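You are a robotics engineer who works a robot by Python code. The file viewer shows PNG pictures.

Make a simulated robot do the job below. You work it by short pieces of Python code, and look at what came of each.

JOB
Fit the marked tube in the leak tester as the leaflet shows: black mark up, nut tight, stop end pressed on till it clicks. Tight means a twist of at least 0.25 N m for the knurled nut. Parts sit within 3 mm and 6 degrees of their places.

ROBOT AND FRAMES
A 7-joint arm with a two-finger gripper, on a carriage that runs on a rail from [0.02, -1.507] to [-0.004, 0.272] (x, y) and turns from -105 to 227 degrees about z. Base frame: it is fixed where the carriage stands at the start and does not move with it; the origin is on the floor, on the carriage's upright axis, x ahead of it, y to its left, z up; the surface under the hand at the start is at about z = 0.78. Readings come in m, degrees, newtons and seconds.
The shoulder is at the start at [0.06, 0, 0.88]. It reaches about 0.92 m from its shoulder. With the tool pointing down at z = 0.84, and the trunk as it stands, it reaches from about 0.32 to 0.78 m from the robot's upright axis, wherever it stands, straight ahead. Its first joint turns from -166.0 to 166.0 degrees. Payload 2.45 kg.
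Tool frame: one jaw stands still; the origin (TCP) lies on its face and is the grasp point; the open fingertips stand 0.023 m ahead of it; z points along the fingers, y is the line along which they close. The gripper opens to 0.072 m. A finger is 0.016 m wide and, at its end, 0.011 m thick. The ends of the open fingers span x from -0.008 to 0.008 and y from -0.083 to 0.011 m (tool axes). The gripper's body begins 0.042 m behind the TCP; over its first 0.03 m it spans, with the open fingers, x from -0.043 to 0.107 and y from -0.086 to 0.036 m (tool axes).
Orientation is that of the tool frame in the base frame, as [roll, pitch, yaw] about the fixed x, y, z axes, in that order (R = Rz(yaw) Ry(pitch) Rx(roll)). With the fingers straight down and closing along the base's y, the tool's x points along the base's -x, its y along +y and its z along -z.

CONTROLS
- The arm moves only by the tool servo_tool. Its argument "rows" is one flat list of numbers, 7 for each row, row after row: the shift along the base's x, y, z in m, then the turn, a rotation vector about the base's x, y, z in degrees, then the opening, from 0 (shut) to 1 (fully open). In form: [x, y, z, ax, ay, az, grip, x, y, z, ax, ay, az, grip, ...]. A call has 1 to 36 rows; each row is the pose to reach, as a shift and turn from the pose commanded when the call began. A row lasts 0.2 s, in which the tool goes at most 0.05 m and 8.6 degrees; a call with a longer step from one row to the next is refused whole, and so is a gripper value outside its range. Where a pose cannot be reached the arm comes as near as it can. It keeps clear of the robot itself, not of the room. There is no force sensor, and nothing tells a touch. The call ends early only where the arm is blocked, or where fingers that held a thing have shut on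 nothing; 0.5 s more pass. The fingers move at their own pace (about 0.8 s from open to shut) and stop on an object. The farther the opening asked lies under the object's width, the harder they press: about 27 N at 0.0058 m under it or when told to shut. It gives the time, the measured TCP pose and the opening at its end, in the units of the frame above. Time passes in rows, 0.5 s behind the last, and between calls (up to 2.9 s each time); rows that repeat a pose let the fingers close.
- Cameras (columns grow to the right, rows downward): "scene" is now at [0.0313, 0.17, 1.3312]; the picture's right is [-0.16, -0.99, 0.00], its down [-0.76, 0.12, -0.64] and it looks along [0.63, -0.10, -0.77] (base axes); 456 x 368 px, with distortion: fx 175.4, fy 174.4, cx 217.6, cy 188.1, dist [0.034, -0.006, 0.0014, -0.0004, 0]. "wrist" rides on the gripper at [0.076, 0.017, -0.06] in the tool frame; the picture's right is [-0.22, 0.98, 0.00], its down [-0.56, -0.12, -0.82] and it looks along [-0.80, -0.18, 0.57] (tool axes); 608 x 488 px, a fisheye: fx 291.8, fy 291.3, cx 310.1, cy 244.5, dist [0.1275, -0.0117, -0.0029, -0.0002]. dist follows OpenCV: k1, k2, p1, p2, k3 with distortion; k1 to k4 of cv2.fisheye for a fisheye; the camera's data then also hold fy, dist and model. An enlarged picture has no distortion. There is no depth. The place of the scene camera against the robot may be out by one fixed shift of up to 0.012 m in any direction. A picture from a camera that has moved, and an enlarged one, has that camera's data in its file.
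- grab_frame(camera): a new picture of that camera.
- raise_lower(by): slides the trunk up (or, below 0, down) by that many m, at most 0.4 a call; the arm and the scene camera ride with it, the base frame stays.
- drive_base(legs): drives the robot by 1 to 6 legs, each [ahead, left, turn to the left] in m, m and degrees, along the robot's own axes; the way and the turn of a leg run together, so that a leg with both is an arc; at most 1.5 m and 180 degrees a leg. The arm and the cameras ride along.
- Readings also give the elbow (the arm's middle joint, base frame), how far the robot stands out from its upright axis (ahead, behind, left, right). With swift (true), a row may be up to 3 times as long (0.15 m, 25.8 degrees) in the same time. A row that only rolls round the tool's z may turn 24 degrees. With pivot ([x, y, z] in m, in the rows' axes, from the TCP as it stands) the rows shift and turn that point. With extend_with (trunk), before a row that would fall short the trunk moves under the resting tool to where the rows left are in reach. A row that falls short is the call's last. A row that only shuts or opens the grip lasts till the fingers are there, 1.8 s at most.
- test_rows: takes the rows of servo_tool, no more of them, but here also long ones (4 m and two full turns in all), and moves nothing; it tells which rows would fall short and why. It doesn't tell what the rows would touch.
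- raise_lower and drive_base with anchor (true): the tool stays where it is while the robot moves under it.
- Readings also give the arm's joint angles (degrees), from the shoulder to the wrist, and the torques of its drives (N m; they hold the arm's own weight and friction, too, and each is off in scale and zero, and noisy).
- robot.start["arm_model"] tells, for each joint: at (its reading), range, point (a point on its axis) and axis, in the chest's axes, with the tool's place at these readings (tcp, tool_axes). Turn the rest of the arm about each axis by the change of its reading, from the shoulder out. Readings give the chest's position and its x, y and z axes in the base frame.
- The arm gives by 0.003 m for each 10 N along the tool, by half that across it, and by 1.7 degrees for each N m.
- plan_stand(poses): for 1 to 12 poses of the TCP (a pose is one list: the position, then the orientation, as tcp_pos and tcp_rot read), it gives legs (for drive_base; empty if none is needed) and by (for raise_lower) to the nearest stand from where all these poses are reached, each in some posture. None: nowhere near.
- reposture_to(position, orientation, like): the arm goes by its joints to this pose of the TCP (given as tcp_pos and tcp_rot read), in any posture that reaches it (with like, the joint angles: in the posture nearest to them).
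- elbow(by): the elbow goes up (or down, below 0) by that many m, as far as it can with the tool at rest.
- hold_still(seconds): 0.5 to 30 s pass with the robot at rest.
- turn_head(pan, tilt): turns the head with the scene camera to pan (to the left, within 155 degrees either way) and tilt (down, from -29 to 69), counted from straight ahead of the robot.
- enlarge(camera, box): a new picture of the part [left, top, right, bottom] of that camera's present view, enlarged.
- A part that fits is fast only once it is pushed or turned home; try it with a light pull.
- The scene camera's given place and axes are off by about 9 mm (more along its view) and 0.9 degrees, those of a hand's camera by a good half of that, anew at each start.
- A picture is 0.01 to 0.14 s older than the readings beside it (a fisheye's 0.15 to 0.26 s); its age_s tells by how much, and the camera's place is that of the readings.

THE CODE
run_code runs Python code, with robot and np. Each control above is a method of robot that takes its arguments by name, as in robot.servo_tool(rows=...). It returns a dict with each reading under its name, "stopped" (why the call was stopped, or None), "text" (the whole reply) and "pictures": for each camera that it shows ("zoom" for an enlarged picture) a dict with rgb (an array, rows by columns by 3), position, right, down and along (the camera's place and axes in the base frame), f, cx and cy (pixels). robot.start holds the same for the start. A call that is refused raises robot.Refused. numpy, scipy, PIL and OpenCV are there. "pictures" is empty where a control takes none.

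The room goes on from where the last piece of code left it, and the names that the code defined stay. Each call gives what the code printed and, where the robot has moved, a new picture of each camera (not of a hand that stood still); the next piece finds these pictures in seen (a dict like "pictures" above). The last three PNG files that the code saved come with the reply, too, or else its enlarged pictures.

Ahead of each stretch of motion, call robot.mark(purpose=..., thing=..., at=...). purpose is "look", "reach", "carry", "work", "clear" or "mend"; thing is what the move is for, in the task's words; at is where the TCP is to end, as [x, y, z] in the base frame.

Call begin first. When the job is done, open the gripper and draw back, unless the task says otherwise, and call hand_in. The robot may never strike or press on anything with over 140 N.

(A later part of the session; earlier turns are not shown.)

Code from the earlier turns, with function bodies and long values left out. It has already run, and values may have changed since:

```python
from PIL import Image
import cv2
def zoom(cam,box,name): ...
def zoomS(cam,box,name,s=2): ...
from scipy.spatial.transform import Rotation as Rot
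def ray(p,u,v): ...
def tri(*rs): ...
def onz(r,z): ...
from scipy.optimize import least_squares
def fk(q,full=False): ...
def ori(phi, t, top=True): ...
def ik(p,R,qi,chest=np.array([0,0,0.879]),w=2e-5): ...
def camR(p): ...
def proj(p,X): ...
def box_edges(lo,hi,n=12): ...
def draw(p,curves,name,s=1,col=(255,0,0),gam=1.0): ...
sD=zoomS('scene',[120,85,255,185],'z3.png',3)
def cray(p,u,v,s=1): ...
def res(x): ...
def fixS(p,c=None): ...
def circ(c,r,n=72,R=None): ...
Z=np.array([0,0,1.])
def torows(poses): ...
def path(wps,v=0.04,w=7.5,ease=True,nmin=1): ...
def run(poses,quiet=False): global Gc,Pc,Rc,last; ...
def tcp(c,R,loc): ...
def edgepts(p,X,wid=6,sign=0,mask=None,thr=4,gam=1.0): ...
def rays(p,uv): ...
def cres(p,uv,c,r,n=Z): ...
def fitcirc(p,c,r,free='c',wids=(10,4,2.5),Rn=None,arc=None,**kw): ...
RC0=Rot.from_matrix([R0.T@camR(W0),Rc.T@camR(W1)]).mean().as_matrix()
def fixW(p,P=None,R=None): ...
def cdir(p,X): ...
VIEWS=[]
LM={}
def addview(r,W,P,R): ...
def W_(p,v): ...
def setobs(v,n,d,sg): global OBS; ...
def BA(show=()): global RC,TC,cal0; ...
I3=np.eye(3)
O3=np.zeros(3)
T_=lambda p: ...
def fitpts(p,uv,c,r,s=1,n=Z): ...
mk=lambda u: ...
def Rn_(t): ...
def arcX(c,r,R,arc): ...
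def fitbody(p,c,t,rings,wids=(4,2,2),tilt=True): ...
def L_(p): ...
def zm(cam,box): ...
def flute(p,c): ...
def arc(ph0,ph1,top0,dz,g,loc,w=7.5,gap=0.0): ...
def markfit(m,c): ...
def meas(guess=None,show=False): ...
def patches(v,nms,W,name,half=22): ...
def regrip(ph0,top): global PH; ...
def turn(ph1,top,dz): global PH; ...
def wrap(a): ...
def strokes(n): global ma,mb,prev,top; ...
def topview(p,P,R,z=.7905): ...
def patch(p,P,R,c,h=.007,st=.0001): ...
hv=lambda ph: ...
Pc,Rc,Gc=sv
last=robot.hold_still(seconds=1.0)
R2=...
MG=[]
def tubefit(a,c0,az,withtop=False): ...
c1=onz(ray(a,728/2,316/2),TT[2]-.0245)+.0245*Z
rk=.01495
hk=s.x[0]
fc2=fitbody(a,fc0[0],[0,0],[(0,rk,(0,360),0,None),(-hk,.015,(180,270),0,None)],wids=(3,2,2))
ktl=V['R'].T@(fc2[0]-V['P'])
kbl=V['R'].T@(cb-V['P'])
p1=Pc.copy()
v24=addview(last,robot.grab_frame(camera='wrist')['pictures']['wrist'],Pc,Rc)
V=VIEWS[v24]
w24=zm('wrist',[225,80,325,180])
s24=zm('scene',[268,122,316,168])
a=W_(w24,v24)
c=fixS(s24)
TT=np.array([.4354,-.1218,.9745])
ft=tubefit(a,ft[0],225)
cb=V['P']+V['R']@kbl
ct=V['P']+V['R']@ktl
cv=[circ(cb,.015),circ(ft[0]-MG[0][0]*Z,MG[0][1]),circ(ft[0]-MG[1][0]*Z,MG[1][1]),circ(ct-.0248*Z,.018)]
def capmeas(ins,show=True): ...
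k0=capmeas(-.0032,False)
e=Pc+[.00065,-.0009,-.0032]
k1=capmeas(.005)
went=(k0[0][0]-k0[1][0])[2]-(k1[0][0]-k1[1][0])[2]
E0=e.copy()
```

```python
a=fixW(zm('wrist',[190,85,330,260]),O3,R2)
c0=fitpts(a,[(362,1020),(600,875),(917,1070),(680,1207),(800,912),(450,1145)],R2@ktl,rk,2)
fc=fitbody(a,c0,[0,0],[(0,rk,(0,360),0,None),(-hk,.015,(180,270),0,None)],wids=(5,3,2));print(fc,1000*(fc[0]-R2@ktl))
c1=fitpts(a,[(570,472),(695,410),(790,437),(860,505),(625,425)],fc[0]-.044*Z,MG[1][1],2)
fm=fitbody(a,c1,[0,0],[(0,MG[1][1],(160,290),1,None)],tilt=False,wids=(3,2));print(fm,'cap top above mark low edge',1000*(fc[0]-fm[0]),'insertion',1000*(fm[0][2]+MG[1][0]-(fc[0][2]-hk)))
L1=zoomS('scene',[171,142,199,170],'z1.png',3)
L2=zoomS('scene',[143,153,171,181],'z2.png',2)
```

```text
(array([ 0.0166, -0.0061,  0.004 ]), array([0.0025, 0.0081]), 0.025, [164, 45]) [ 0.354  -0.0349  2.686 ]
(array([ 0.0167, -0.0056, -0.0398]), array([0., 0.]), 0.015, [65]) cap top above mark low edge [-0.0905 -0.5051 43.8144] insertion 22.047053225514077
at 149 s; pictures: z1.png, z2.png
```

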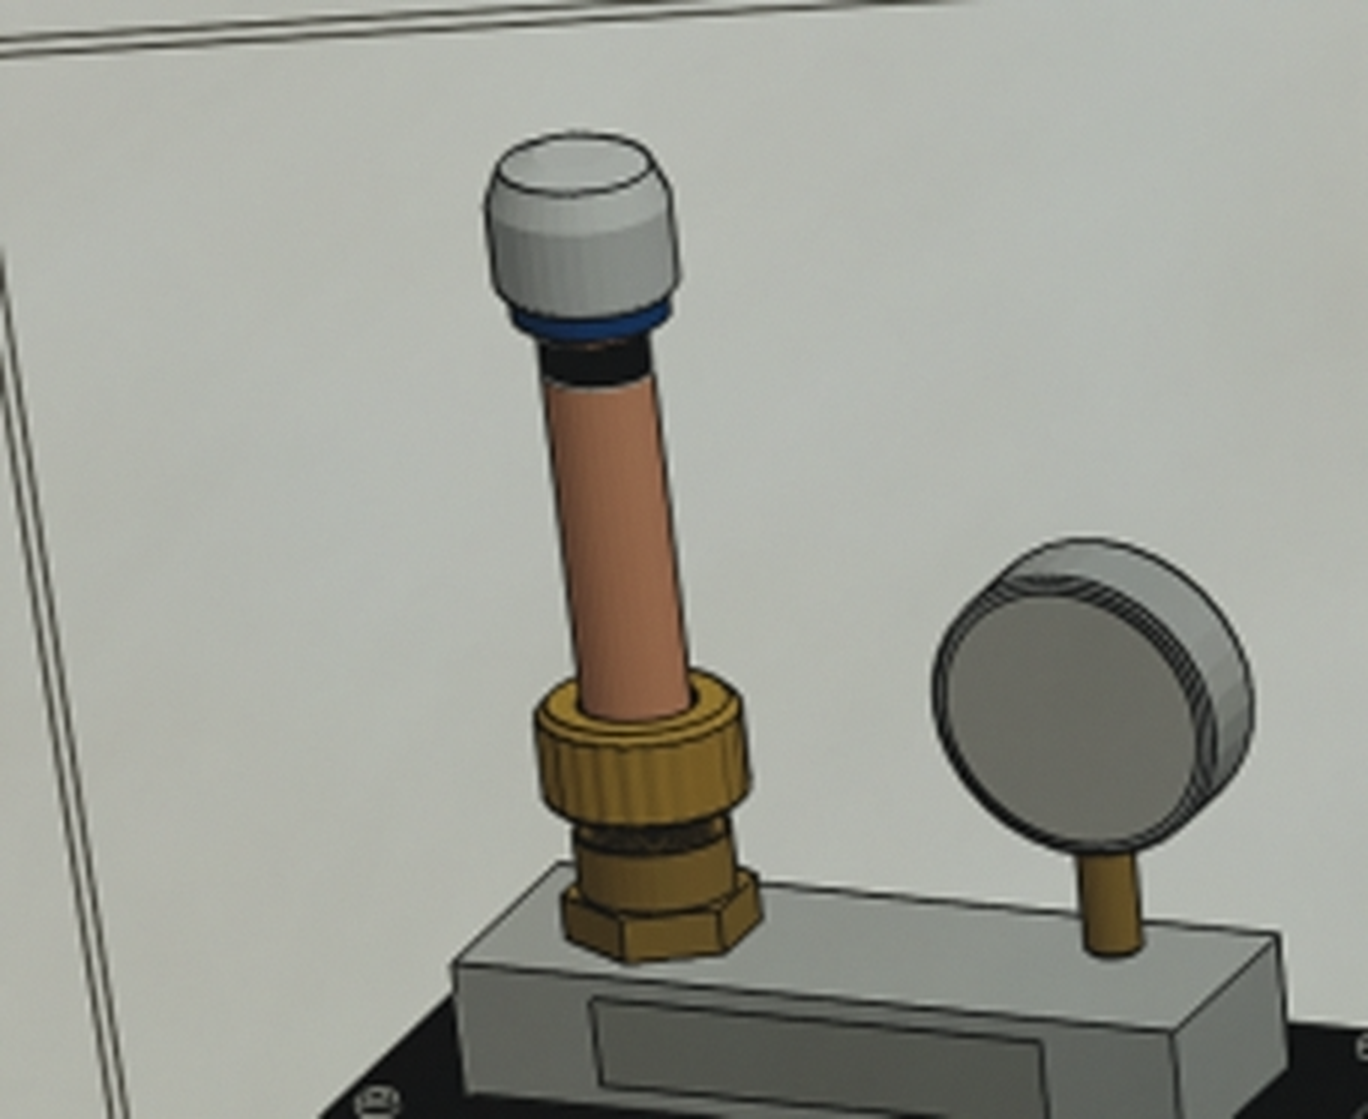

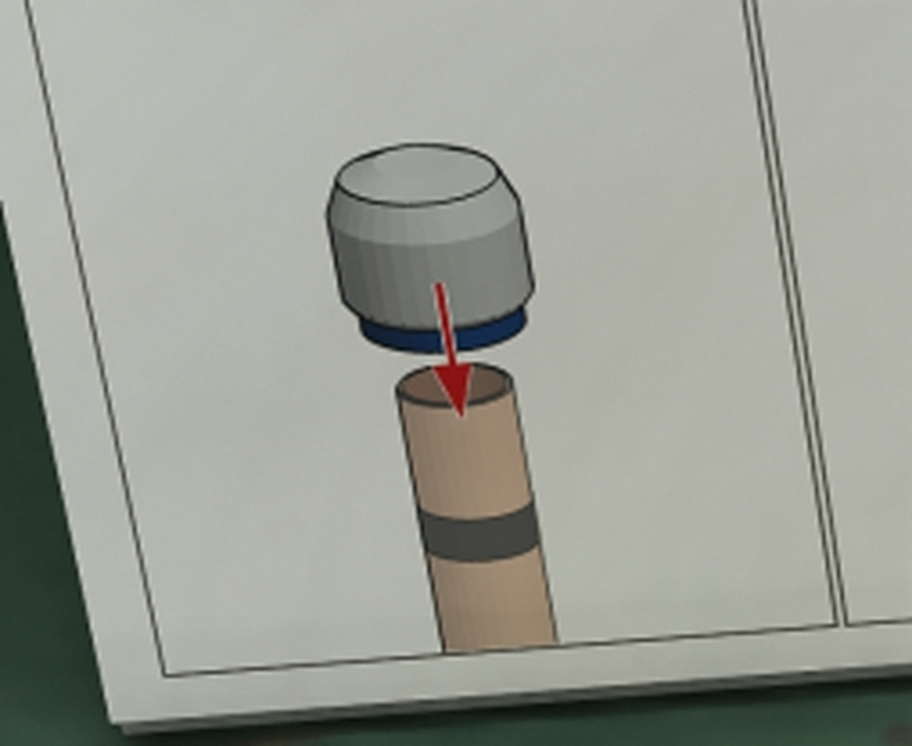

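```python
robot.mark(purpose='work',thing='stop end',at=(E0-.0212*Z).tolist())
r=run([(E0-z*Z,R2,0) for z in (.031,.027,.024,.022,.0213,.0212)])
a=fixW(zm('wrist',[190,85,330,260]),O3,R2)
fc_=fitbody(a,fc[0],[0,0],[(0,rk,(0,360),0,None),(-hk,.015,(180,270),0,None)],wids=(12,6,3,2));print(fc_,1000*(fc_[0]-R2@ktl))
fm_=fitbody(a,fm[0]+fc_[0]-fc[0],[0,0],[(0,MG[1][1],(160,290),1,None)],tilt=False,wids=(12,5,3,2));print(fm_,'insertion',1000*(fm_[0][2]+MG[1][0]-(fc_[0][2]-hk)))
draw(a,[circ(fc_[0],rk),circ(fm_[0],MG[1][1])],'z1.png',2)
s25=zoomS('scene',[262,122,318,190],'z3.png',2)
```

```text
t 150.2 cmd [ 0.4188 -0.1153  0.9823] err mm [0.1 0.3 1.5] deg [ 0.09 -0.35 -0.  ] grip 0.0339
  q [10.0, 4.6, -8.4, 113.0, -19.4, 73.1, -109.2] tau [-0.03, -11.69, -0.11, -8.83, -0.05, 0.26, 0.02] chest [0.0007, -0.0016, 0.8801]
(array([ 0.0163, -0.006 ,  0.0052]), array([0.0018, 0.0088]), 0.029, [146, 45]) [0.0567 0.1237 3.8534]
(array([ 0.0164, -0.0056, -0.0386]), array([0., 0.]), 0.016, [65]) insertion 22.07835030147923
at 150 s; pictures: scene, wrist, z1.png, z3.png
```

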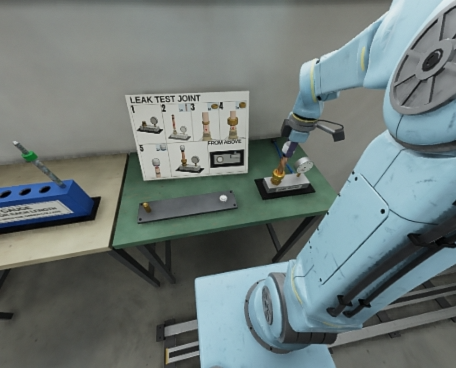

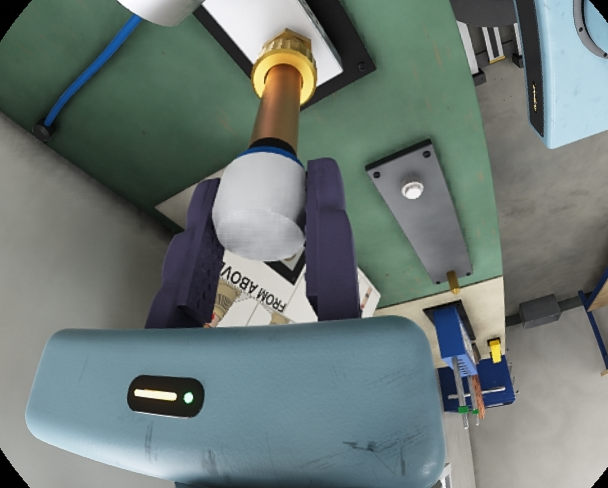

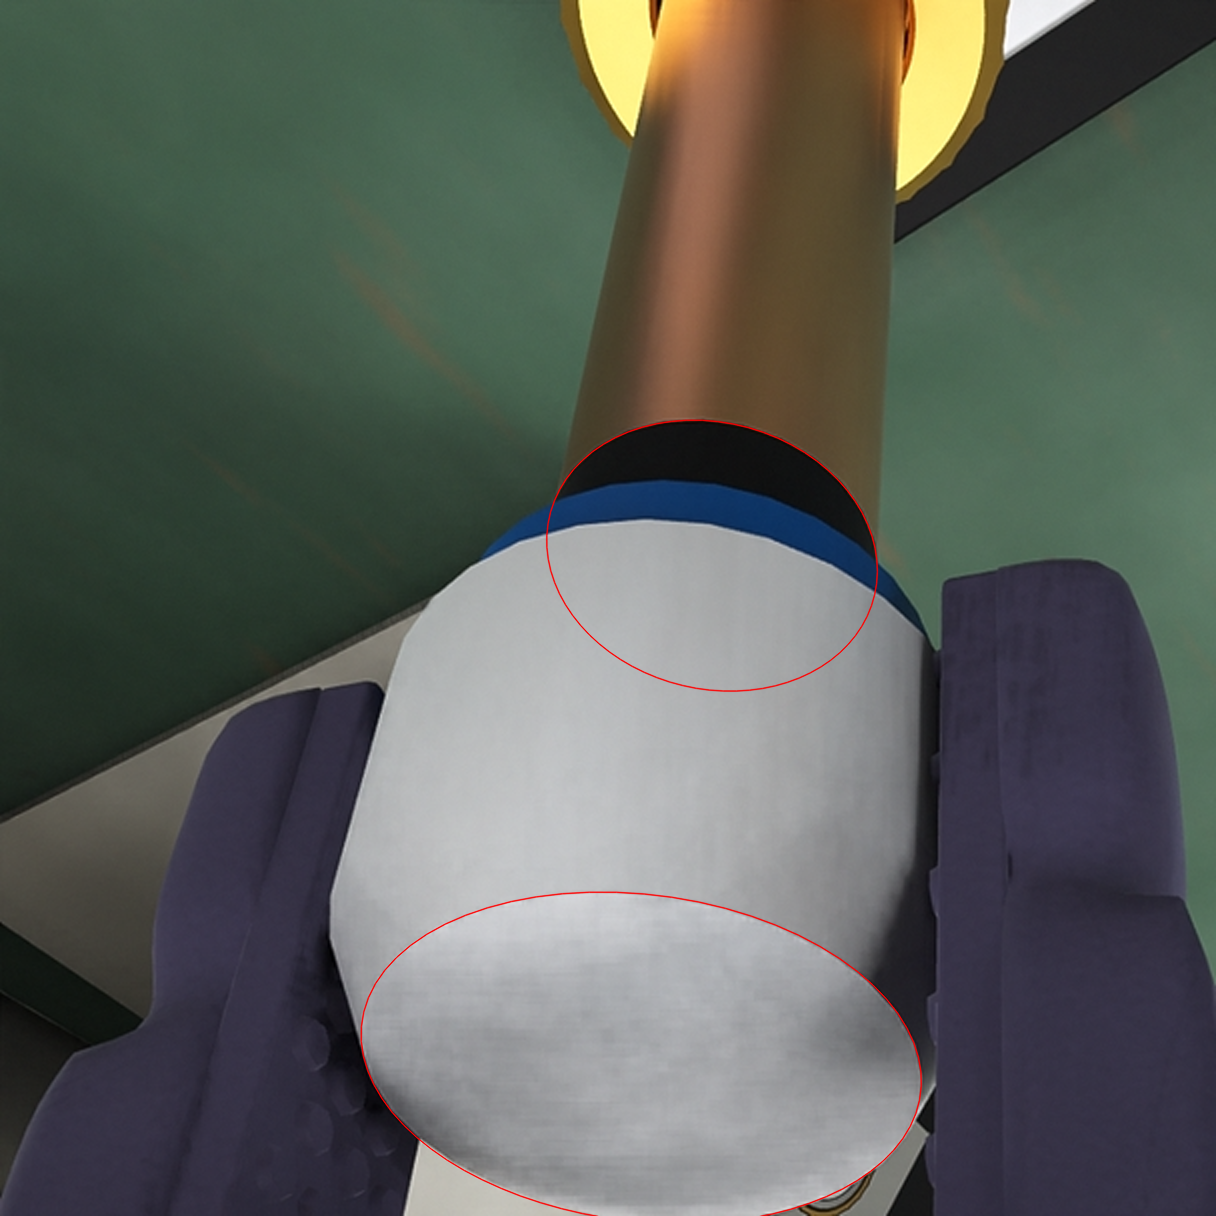

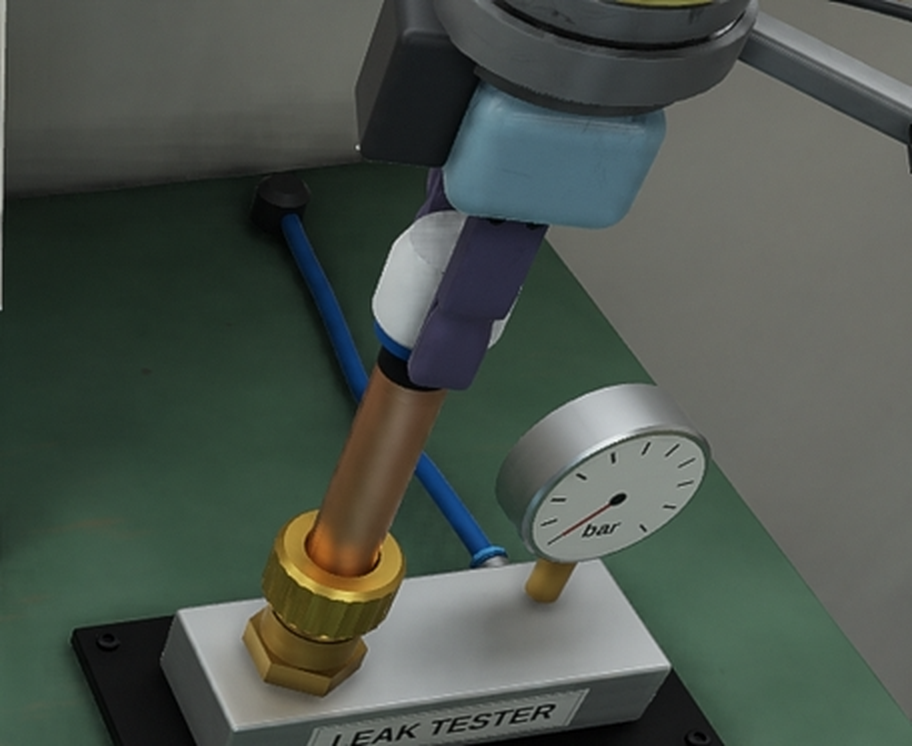

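```python
n_=fixW(zm('wrist',[235,15,335,115]),O3,R2)
fn_=fitbody(n_,fc_[0]-.1195*Z,[0,0],[(0,.018464,(130,320),-1,None),(0,.012144,(150,300),1,None)],tilt=False,wids=(12,5,3,2));print('cap top - nut top',1000*(fc_[0]-fn_[0]),fn_[2:],np.degrees(fitbody(n_,fn_[0],[0,0],[(0,.018464,(130,320),-1,None),(0,.012144,(150,300),1,None)])[1]))
Lf=fixS(zm('scene',[168,142,202,174]))
ex=LM['LBR']-LM['LBL'];ex/=np.linalg.norm(ex);nb=np.cross(LM['LBL']-LM['LBR'],LM['LTL']-LM['LBR']);nb/=np.linalg.norm(nb);nb*=-np.sign(nb[0]);ey=np.cross(ex,nb);ey*=-np.sign(ey[2])
o,d=ray(fixS(L1),620/3,560/3);cc=o+d*((LM['LBR']-o)@nb)/(d@nb)
st=.0001;U,Vv=np.meshgrid(np.arange(-300,300)*st,np.arange(-600,600)*st)
uv=proj(Lf,cc+U.reshape(-1,1)*ex+Vv.reshape(-1,1)*ey).astype(np.float32)
rect=cv2.remap(Lf['rgb'],uv[:,0].reshape(U.shape),uv[:,1].reshape(U.shape),cv2.INTER_CUBIC)
Image.fromarray((255*(rect/255.)**.7).astype(np.uint8)).save('z1.png')
c=fixS(zm('scene',[262,160,298,195]));SK=LM['sock']
hexp=lambda z:circ(np.r_[SK[:2],z],.0208,6,Rot.from_euler('z',30,degrees=True).as_matrix())
draw(c,[circ(np.r_[SK[:2],.8683],.018464)],'z2.png',3,gam=.7)
print(LM['bNL'],SK)
```

```text
cap top - nut top [  1.0744   0.381  119.3486] (0.008, [95, 75]) [-0.0689  0.4776]
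[ 0.4076 -0.0878  0.8169] [ 0.4349 -0.1214  0.8548]
at 150 s; pictures: z1.png, z2.png
```

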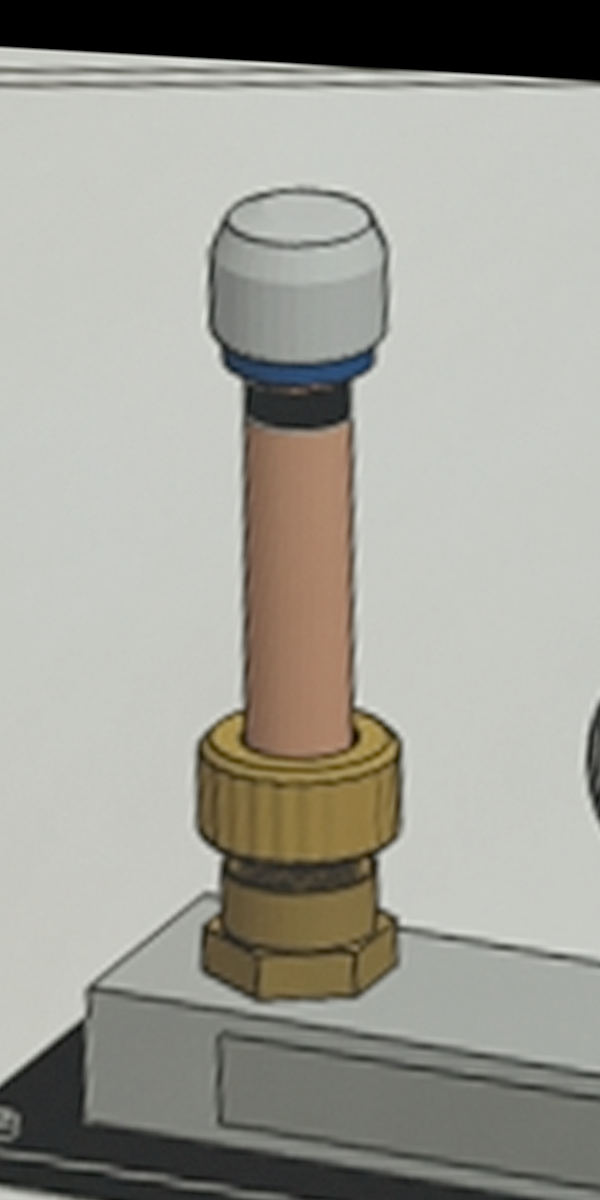

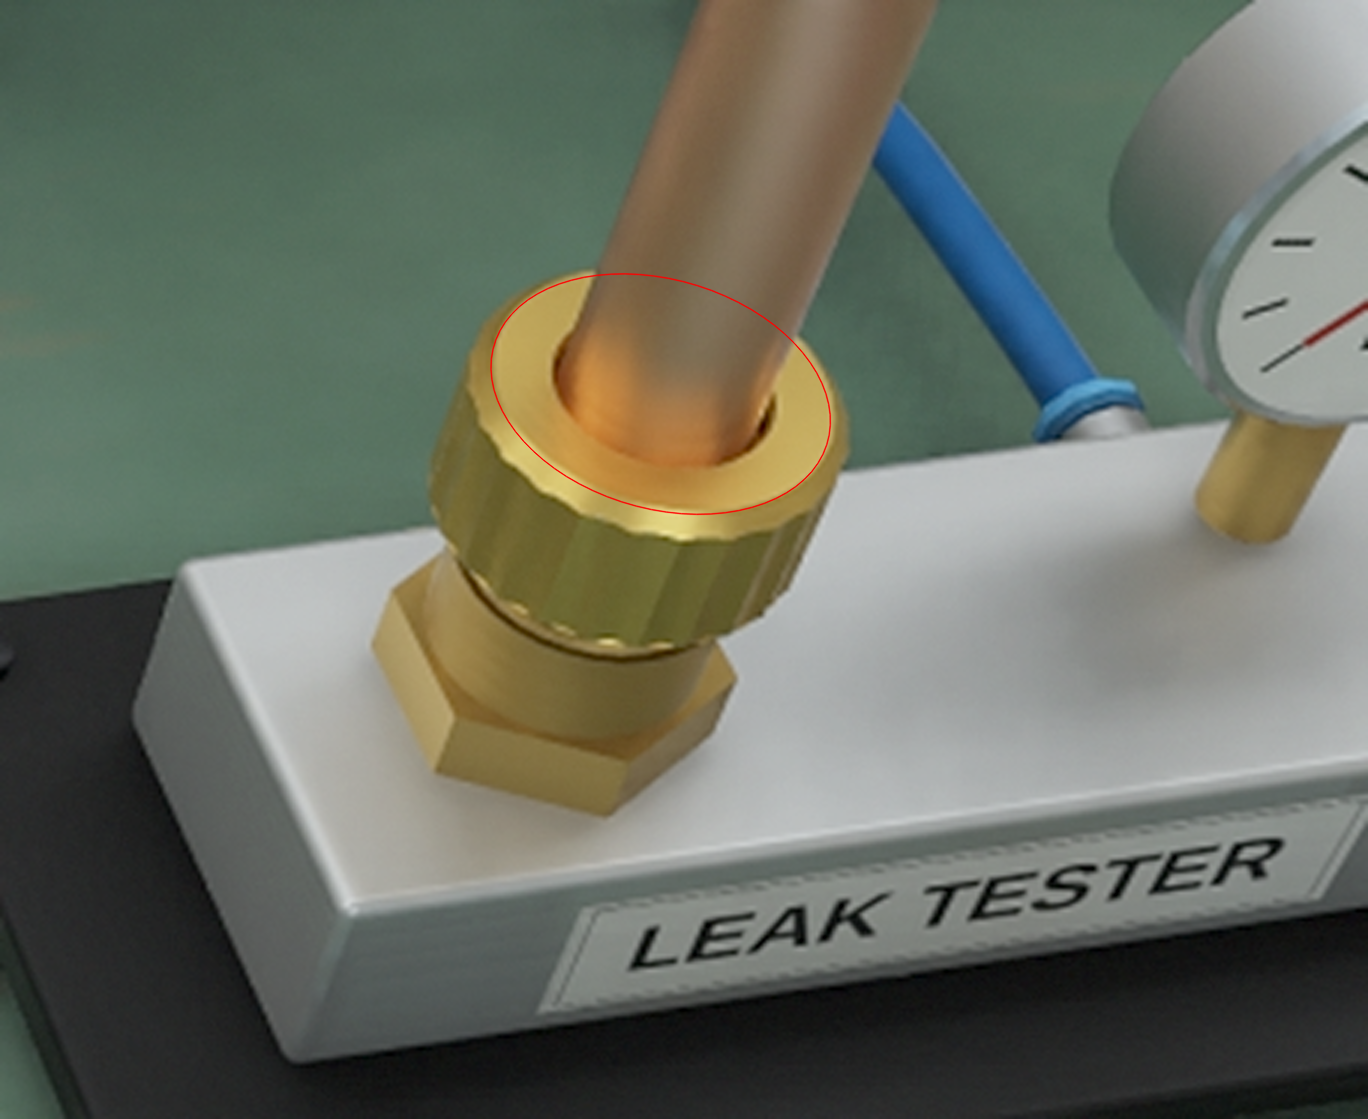

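```python
Rm=Rot.from_matrix([Rot.from_euler('xyz',last['tcp_rot'],degrees=True).as_matrix(),camR(seen['wrist'])@RC0.T,fk(np.array(last['joint angles']))[1]]).mean().as_matrix()
n_=fixW(zm('wrist',[240,20,330,110]),O3,Rm)
f=fitbody(n_,Rm@R2.T@fn_[0],[0,0],[(0,.018464,(130,320),-1,None),(0,.012144,(150,300),1,None)],tilt=False,wids=(6,3,2))
ph=3.15+26.9-120
draw(n_,[np.array([f[0]+.0209*hv(ph+15*i)-z*Z for z in (.0025,.008)]) for i in range(-7,5)],'z1.png',2,gam=.7)
a=fixW(zm('wrist',[190,100,330,270]),O3,Rm)
fc3=fitbody(a,Rm@R2.T@fc_[0],[0,0],[(0,rk,(0,360),0,None)],wids=(4,3,2),tilt=False)
fm3=fitbody(a,Rm@R2.T@fm_[0],[0,0],[(0,MG[1][1],(160,290),1,None)],tilt=False,wids=(5,3,2));print(fc3,fm3,f,1000*(fc3[0]-fm3[0]))
u=edgepts(a,arcX(fm3[0],MG[1][1],I3,(185,265)),3,1)
s=least_squares(lambda x:1000*cres(a,u,fc3[0]-x[0]*Z+x[1]*hv(135),MG[1][1]),[.043,0],loss='cauchy',f_scale=.1);print('coaxial cap top -> mark low',s.x)
c=fixS(zm('scene',[270,130,306,166]));ctw=np.array([.4353,-.1219,.9885])
fcs=fitbody(c,ctw,[0,0],[(-.043,MG[1][1],(70,150),1,None)],tilt=False,wids=(8,))
col=rect[:,292:306].astype(float).mean(1)
for lo_,hi_ in ((182,196),(238,252),(376,400),(420,436),(750,775)):print(lo_,col[lo_:hi_,0].round().astype(int),col[lo_:hi_,2].round().astype(int))
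row=rect[215:220].astype(float).mean(0)[:,0];print(220+row[220:235].argmin(),365+row[365:378].argmin())
row=rect[295:305].astype(float).mean(0)[:,0];print(200+row[200:220].argmin(),380+row[380:400].argmin())
row=rect[590:610].astype(float).mean(0)[:,0];print(235+row[235:255].argmin(),345+row[345:365].argmin())
```

```text
(array([ 0.0162, -0.006 ,  0.0053]), array([0., 0.]), 0.034, [171]) (array([ 0.0167, -0.0055, -0.0386]), array([ 0., -0.]), 0.015, [65]) (array([ 0.016 , -0.0063, -0.114 ]), array([-0.,  0.]), 0.005, [95, 75]) [-0.4526 -0.5474 43.9689]
coaxial cap top -> mark low [0.043 0.   ]
182 [184 178 168 158 147 129 109  93  81  78  83  96 115 135] [180 174 164 155 144 126 106  90  79  76  81  94 114 134]
238 [161 151 140 128 112  98  89  83  81  85  95 110 124 139] [159 149 139 127 111  98  88  83  81  84  94 109 124 138]
376 [21 23 24 25 25 23 22 21 20 23 30 40 50 58 63 64 60 52 42 32 24 20 19 17] [80 81 82 78 73 67 59 49 41 35 34 37 43 46 49 49 46 39 31 23 18 16 17 17]
420 [ 21  20  18  13   9  11  17  26  42  63  83 101 118 127 130 133] [23 22 20 15 10 10 15 23 36 53 68 82 93 96 94 90]
750 [136 134 130 125 117 104  90  78  71  73  81  93 106 119 128 128 116  99  84  76  75  81  92 107 123] [72 72 70 66 60 50 36 25 18 19 25 34 44 55 62 61 49 34 19 11 10 15 24 37 51]
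227 371
213 385
246 351
at 150 s; pictures: z1.png
```

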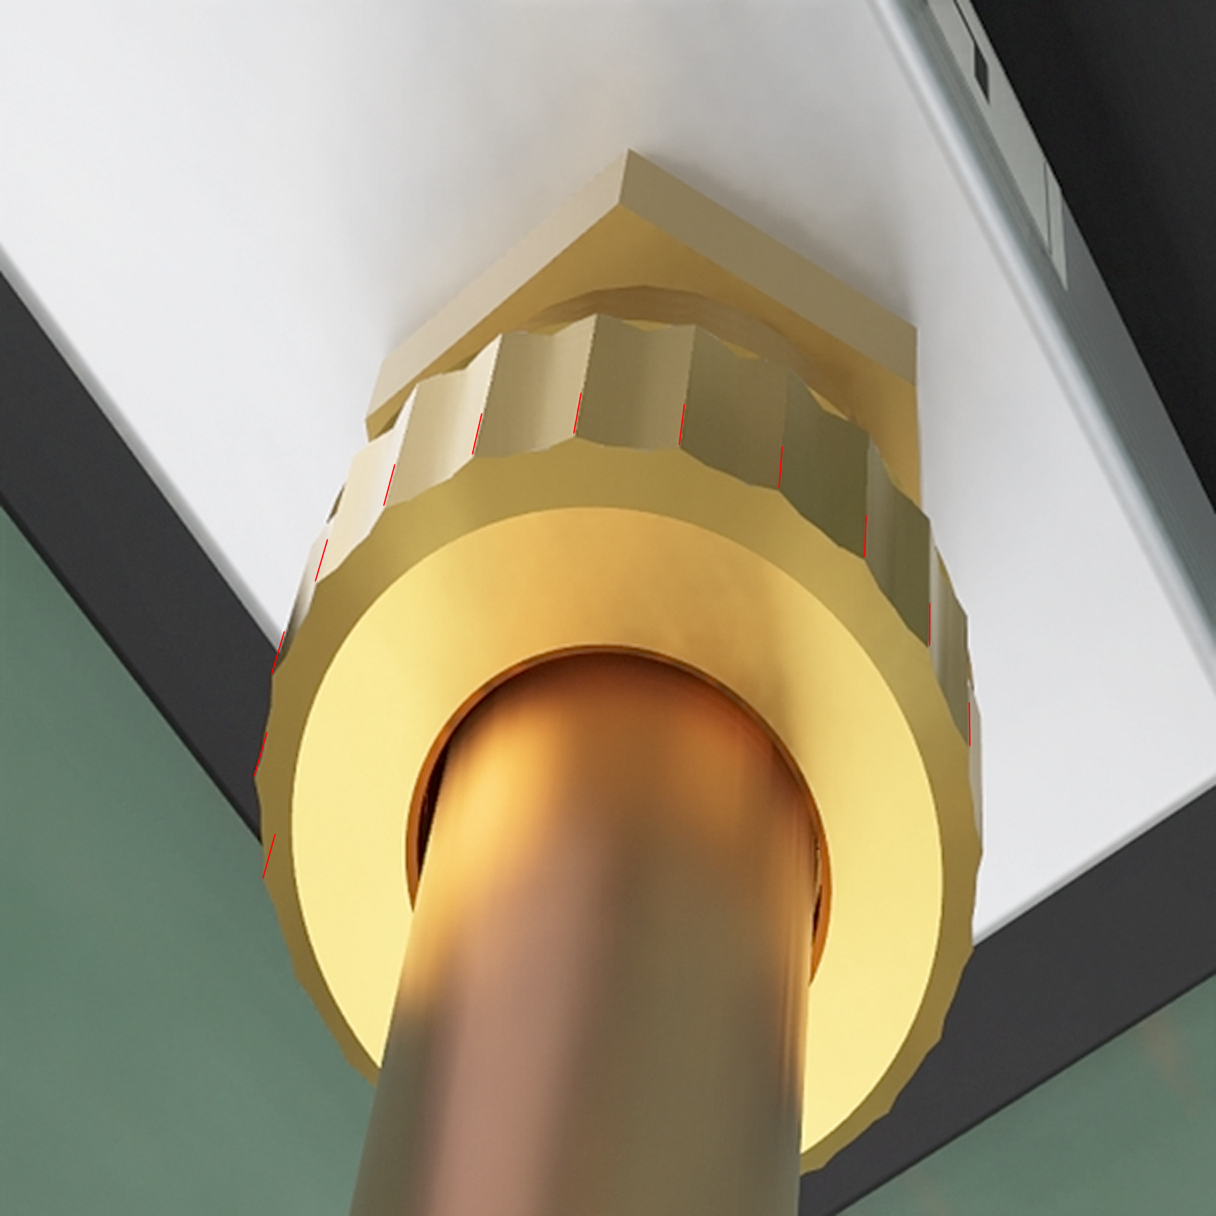

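```python
c=fixS(zm('scene',[262,160,298,195]))
fs_=fitcirc(c,np.r_[SK[:2],.8685],.012144,free='r',sign=1,wids=(3,2),arc=(20,260));fs2=fitcirc(c,np.r_[SK[:2],.8685],.018464,free='r',sign=0,wids=(3,2),arc=(10,270));print(fs_,fs2)
def hexfit(p,c0,top,bot,az,s):
    def g(x):
        P=[c0+x[0]*hv(a_+x[1])-x[2]*Z for a_ in az]+[c0+x[0]*hv(a_+x[1])-x[3]*Z for a_ in az]
        return ((proj(p,np.array(P))+.5)*s-.5-np.array(top+bot)).ravel()
    r=least_squares(g,[.02,0,.043,.051],x_scale=[1e-3,1,1e-3,1e-3]);return r.x,r.fun.round(1)
print(hexfit(c,fs2[0],[(392,597),(455,713),(627,762),(735,681)],[(372,645),(437,771),(608,816),(716,737)],[60,120,180,240],3))
print(hexfit(n_,f[0],[(915,388),(621,205),(366,417)],[(917,330),(628,149),(379,361)],[180,240,300],2))
print(col[865:1005,0].round().astype(int).reshape(-1,20))
Image.fromarray((255*(rect[680:1020,170:430]/255.)**.6).astype(np.uint8)).resize((780,1020),Image.LANCZOS).save('z1.png')
```

```text
(array([ 0.4352, -0.1218,  0.8685]), np.float64(0.01216532062382223), 0.061, 111) (array([ 0.4353, -0.1219,  0.8685]), np.float64(0.018578540082945558), 0.03, 129)
(array([0.0199, 0.7312, 0.0416, 0.051 ]), array([-0.5, -5.1, -0.3,  5.2,  1.7,  1.4, -0.6, -1.4, -0.1,  0.1, -3. , -0. , -2.1, -0. , -5.3, -4.6]))
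(array([0.0199, 0.3978, 0.0407, 0.0503]), array([ 0.6,  0.2, -2.1, -1.9, -1.2,  0.9, -0.8,  1.2,  0.6,  0.3,  2.5, -0.6]))
[[ 25  22  22  22  24  26  28  31  32  33  34  35  35  36  37  39  41  43  44  44]
 [ 43  42  40  38  37  37  37  39  44  50  57  65  74  81  87  92  94  94  94  93]
 [ 92  91  90  90  90  89  90  90  90  90  90  90  90  90  90  90  90  90  90  90]
 [ 90  90  90  90  90  89  89  90  90  90  90  90  90  90  91  92  92  91  90  87]
 [ 82  77  73  66  57  49  42  38  36  38  44  54  64  75  86  93  96  98  99  97]
 [ 95  93  92  93  93  93  93  93  93  93  93  93  93  93  94  94  94  94  94  93]
 [ 93  92  93  95  97  97  95  92  87  78  68  57  52  55  63  75  92 109 124 137]]
at 150 s; pictures: z1.png
```

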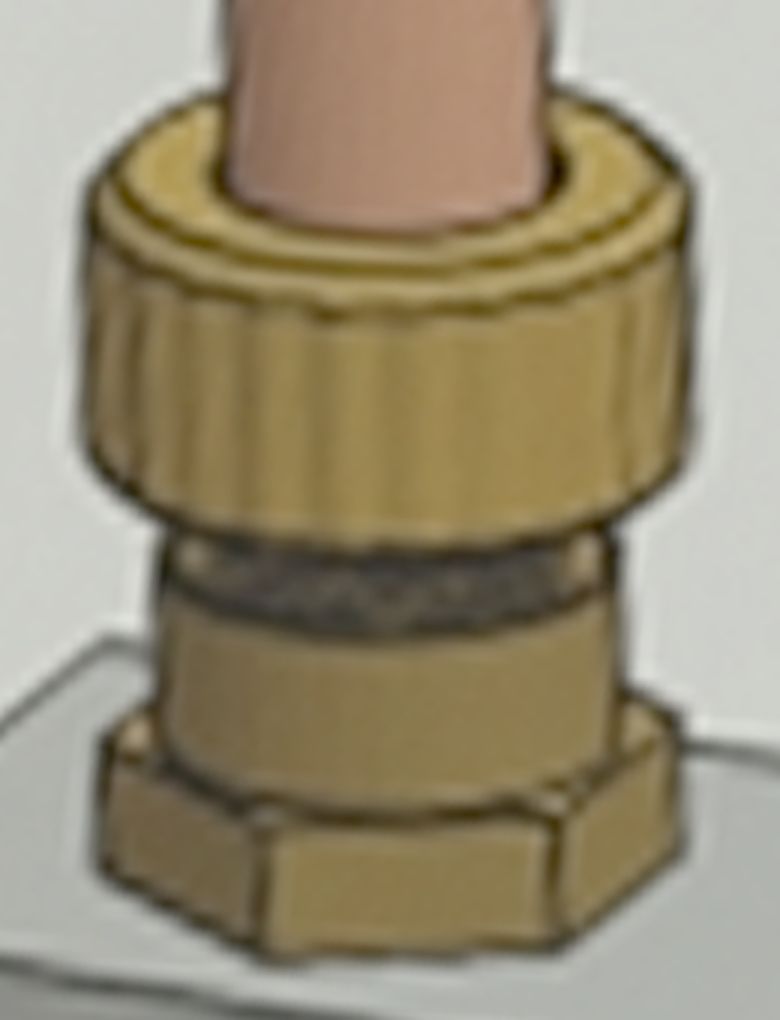

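```python
robot.mark(purpose='work',thing='marked tube',at=(E0-.026*Z).tolist())
r=run([(E0-z*Z,R2,0) for z in (.0235,.0265,.029,.031,.0315)])
a=fixW(zm('wrist',[190,100,330,270]),O3,R2);n_=fixW(zm('wrist',[235,15,335,115]),O3,R2)
fc4=fitbody(a,fc_[0],[0,0],[(0,rk,(0,360),0,None)],wids=(6,3,2),tilt=False)
fm4=fitbody(a,fm_[0],[0,0],[(0,MG[1][1],(160,290),1,None)],tilt=False,wids=(6,3,2))
fn4=fitbody(n_,fc4[0]+[-.001,0,-.1148],[0,0],[(0,.018464,(130,320),-1,None),(0,.012144,(150,300),1,None)],tilt=False,wids=(12,5,3,2))
print('cap-mark',1000*(fc4[0]-fm4[0]),'cap-nut',1000*(fc4[0]-fn4[0]),fc4[2:],fm4[2:],fn4[2:])
s26=zoomS('scene',[262,122,318,190],'z3.png',2)
```

```text
t 151.3 cmd [ 0.4188 -0.1153  0.972 ] err mm [-1.  -0.5  7.9] deg [ 0.02 -0.54 -0.  ] grip 0.0339
  q [10.1, 4.9, -8.4, 113.6, -18.8, 71.9, -108.9] tau [-0.18, -5.42, 0.08, -4.12, 0.04, -0.45, 0.12] chest [-0.0009, -0.0, 0.8802]
cap-mark [ 0.1047 -0.2453 43.5705] cap-nut [  1.3605   0.5413 114.6169] (0.061, [170]) (0.015, [65]) (0.009, [95, 75])
at 151 s; pictures: scene, wrist, z3.png
```

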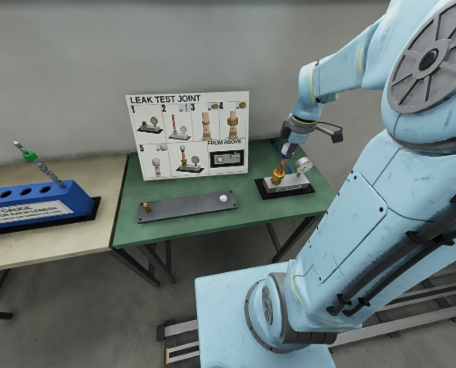

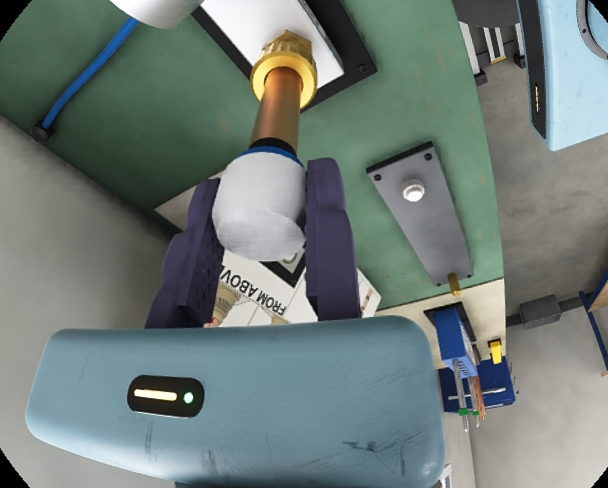

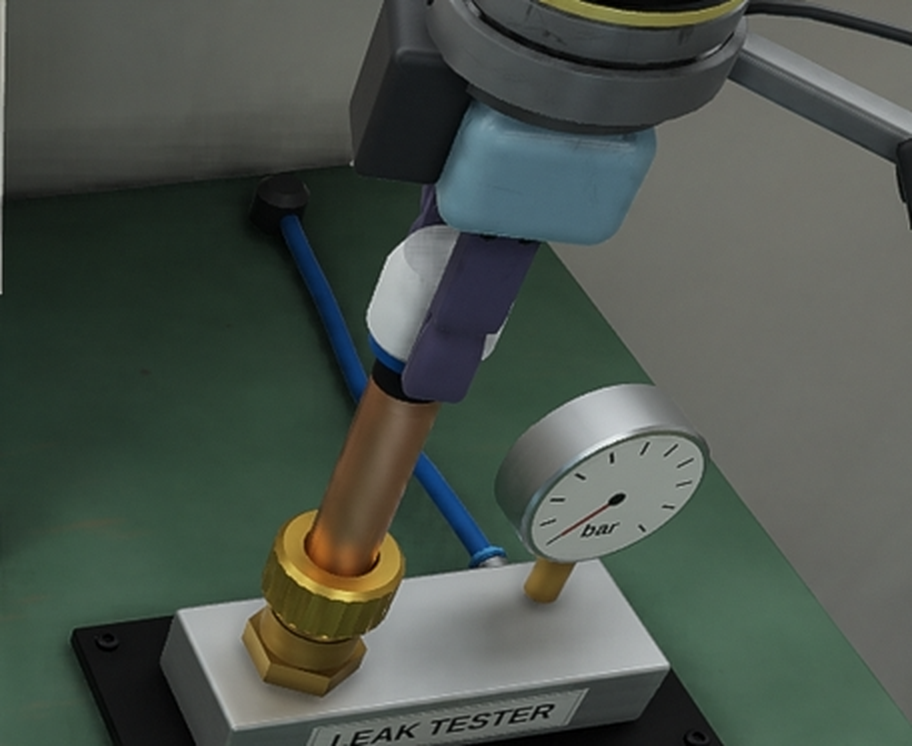

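```python
y2=R2[:,1];p1=E0-.0268*Z;end=p1+.008*y2+.095*Z
robot.mark(purpose='clear',thing='stop end',at=end.tolist())
r=run([(E0-.0285*Z,R2,0),(p1,R2,0),(p1,R2,.05)],quiet=True)
r=run(path([(p1+.004*y2+.002*Z,R2,.054,.006),(end,R2,.072)],v=.028))
```

```text
t 152.2 cmd [ 0.4188 -0.1153  0.9767] err mm [-0.4  0.7  0.8] deg [ 0.13  0.06 -0.1 ] grip 0.0501
t 154.1 cmd [ 0.4113 -0.1126  1.0717] err mm [-1.4  0.1  1. ] deg [ 0.06 -0.13 -0.  ] grip 0.0719
  q [9.8, 0.7, -8.1, 101.5, -27.5, 92.9, -115.7] tau [-0.19, -10.32, 0.18, -9.52, -0.09, -0.09, 0.02] chest [-0.0004, -0.0002, 0.88]
at 154 s; pictures: scene, wrist
```

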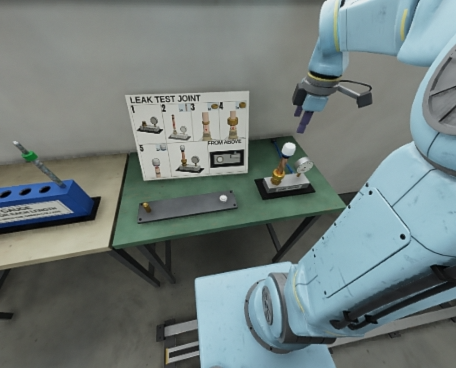

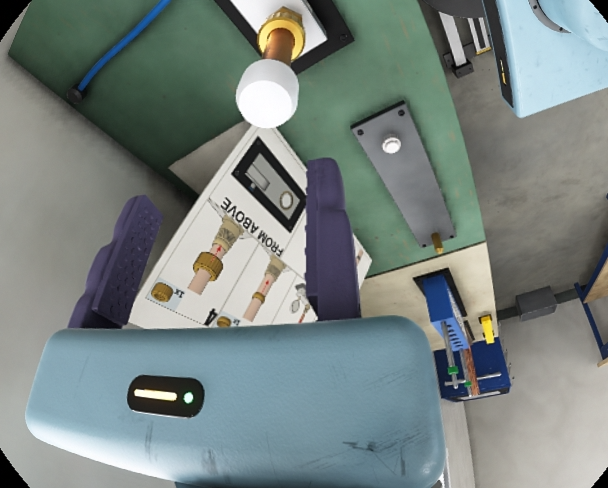

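```python
s27=zoomS('scene',[255,122,322,203],'z1.png',2)
w27=zoomS('wrist',[230,0,350,120],'z2.png',1)
s28=zm('scene',[120,85,255,185]);Image.fromarray(np.hstack([sD['rgb'],s28['rgb']])).save('z3.png')
c=fixS(zm('scene',[270,130,306,166]))
print('cap top',fitcirc(c,[.4354,-.1219,.9835],rk,free='r',wids=(5,3,2),arc=(230,410)))
```

```text
cap top (array([ 0.4355, -0.1216,  0.9835]), np.float64(0.015126808352984642), 0.038, 89)
at 154 s; pictures: z1.png, z2.png, z3.png
```

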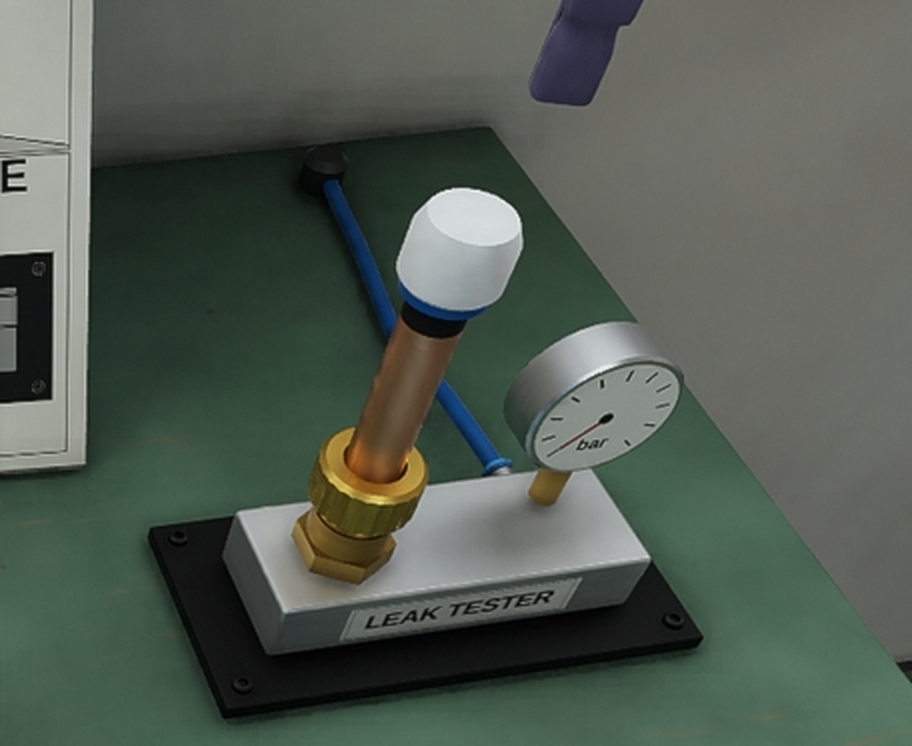

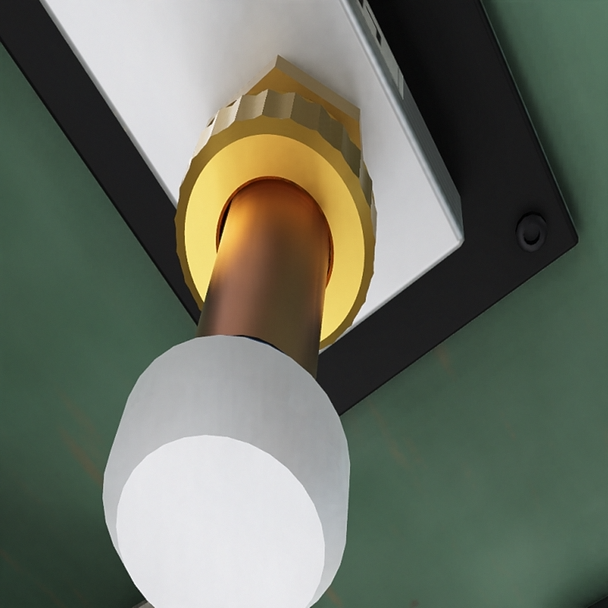

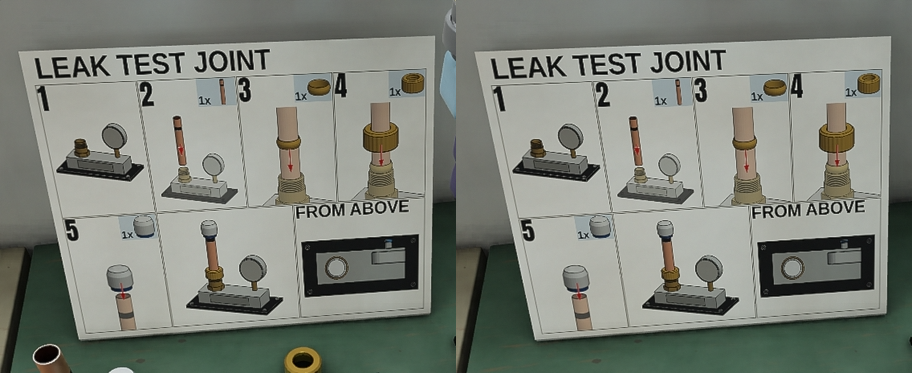

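Request:
hand_in()

```text
Handed in.
```

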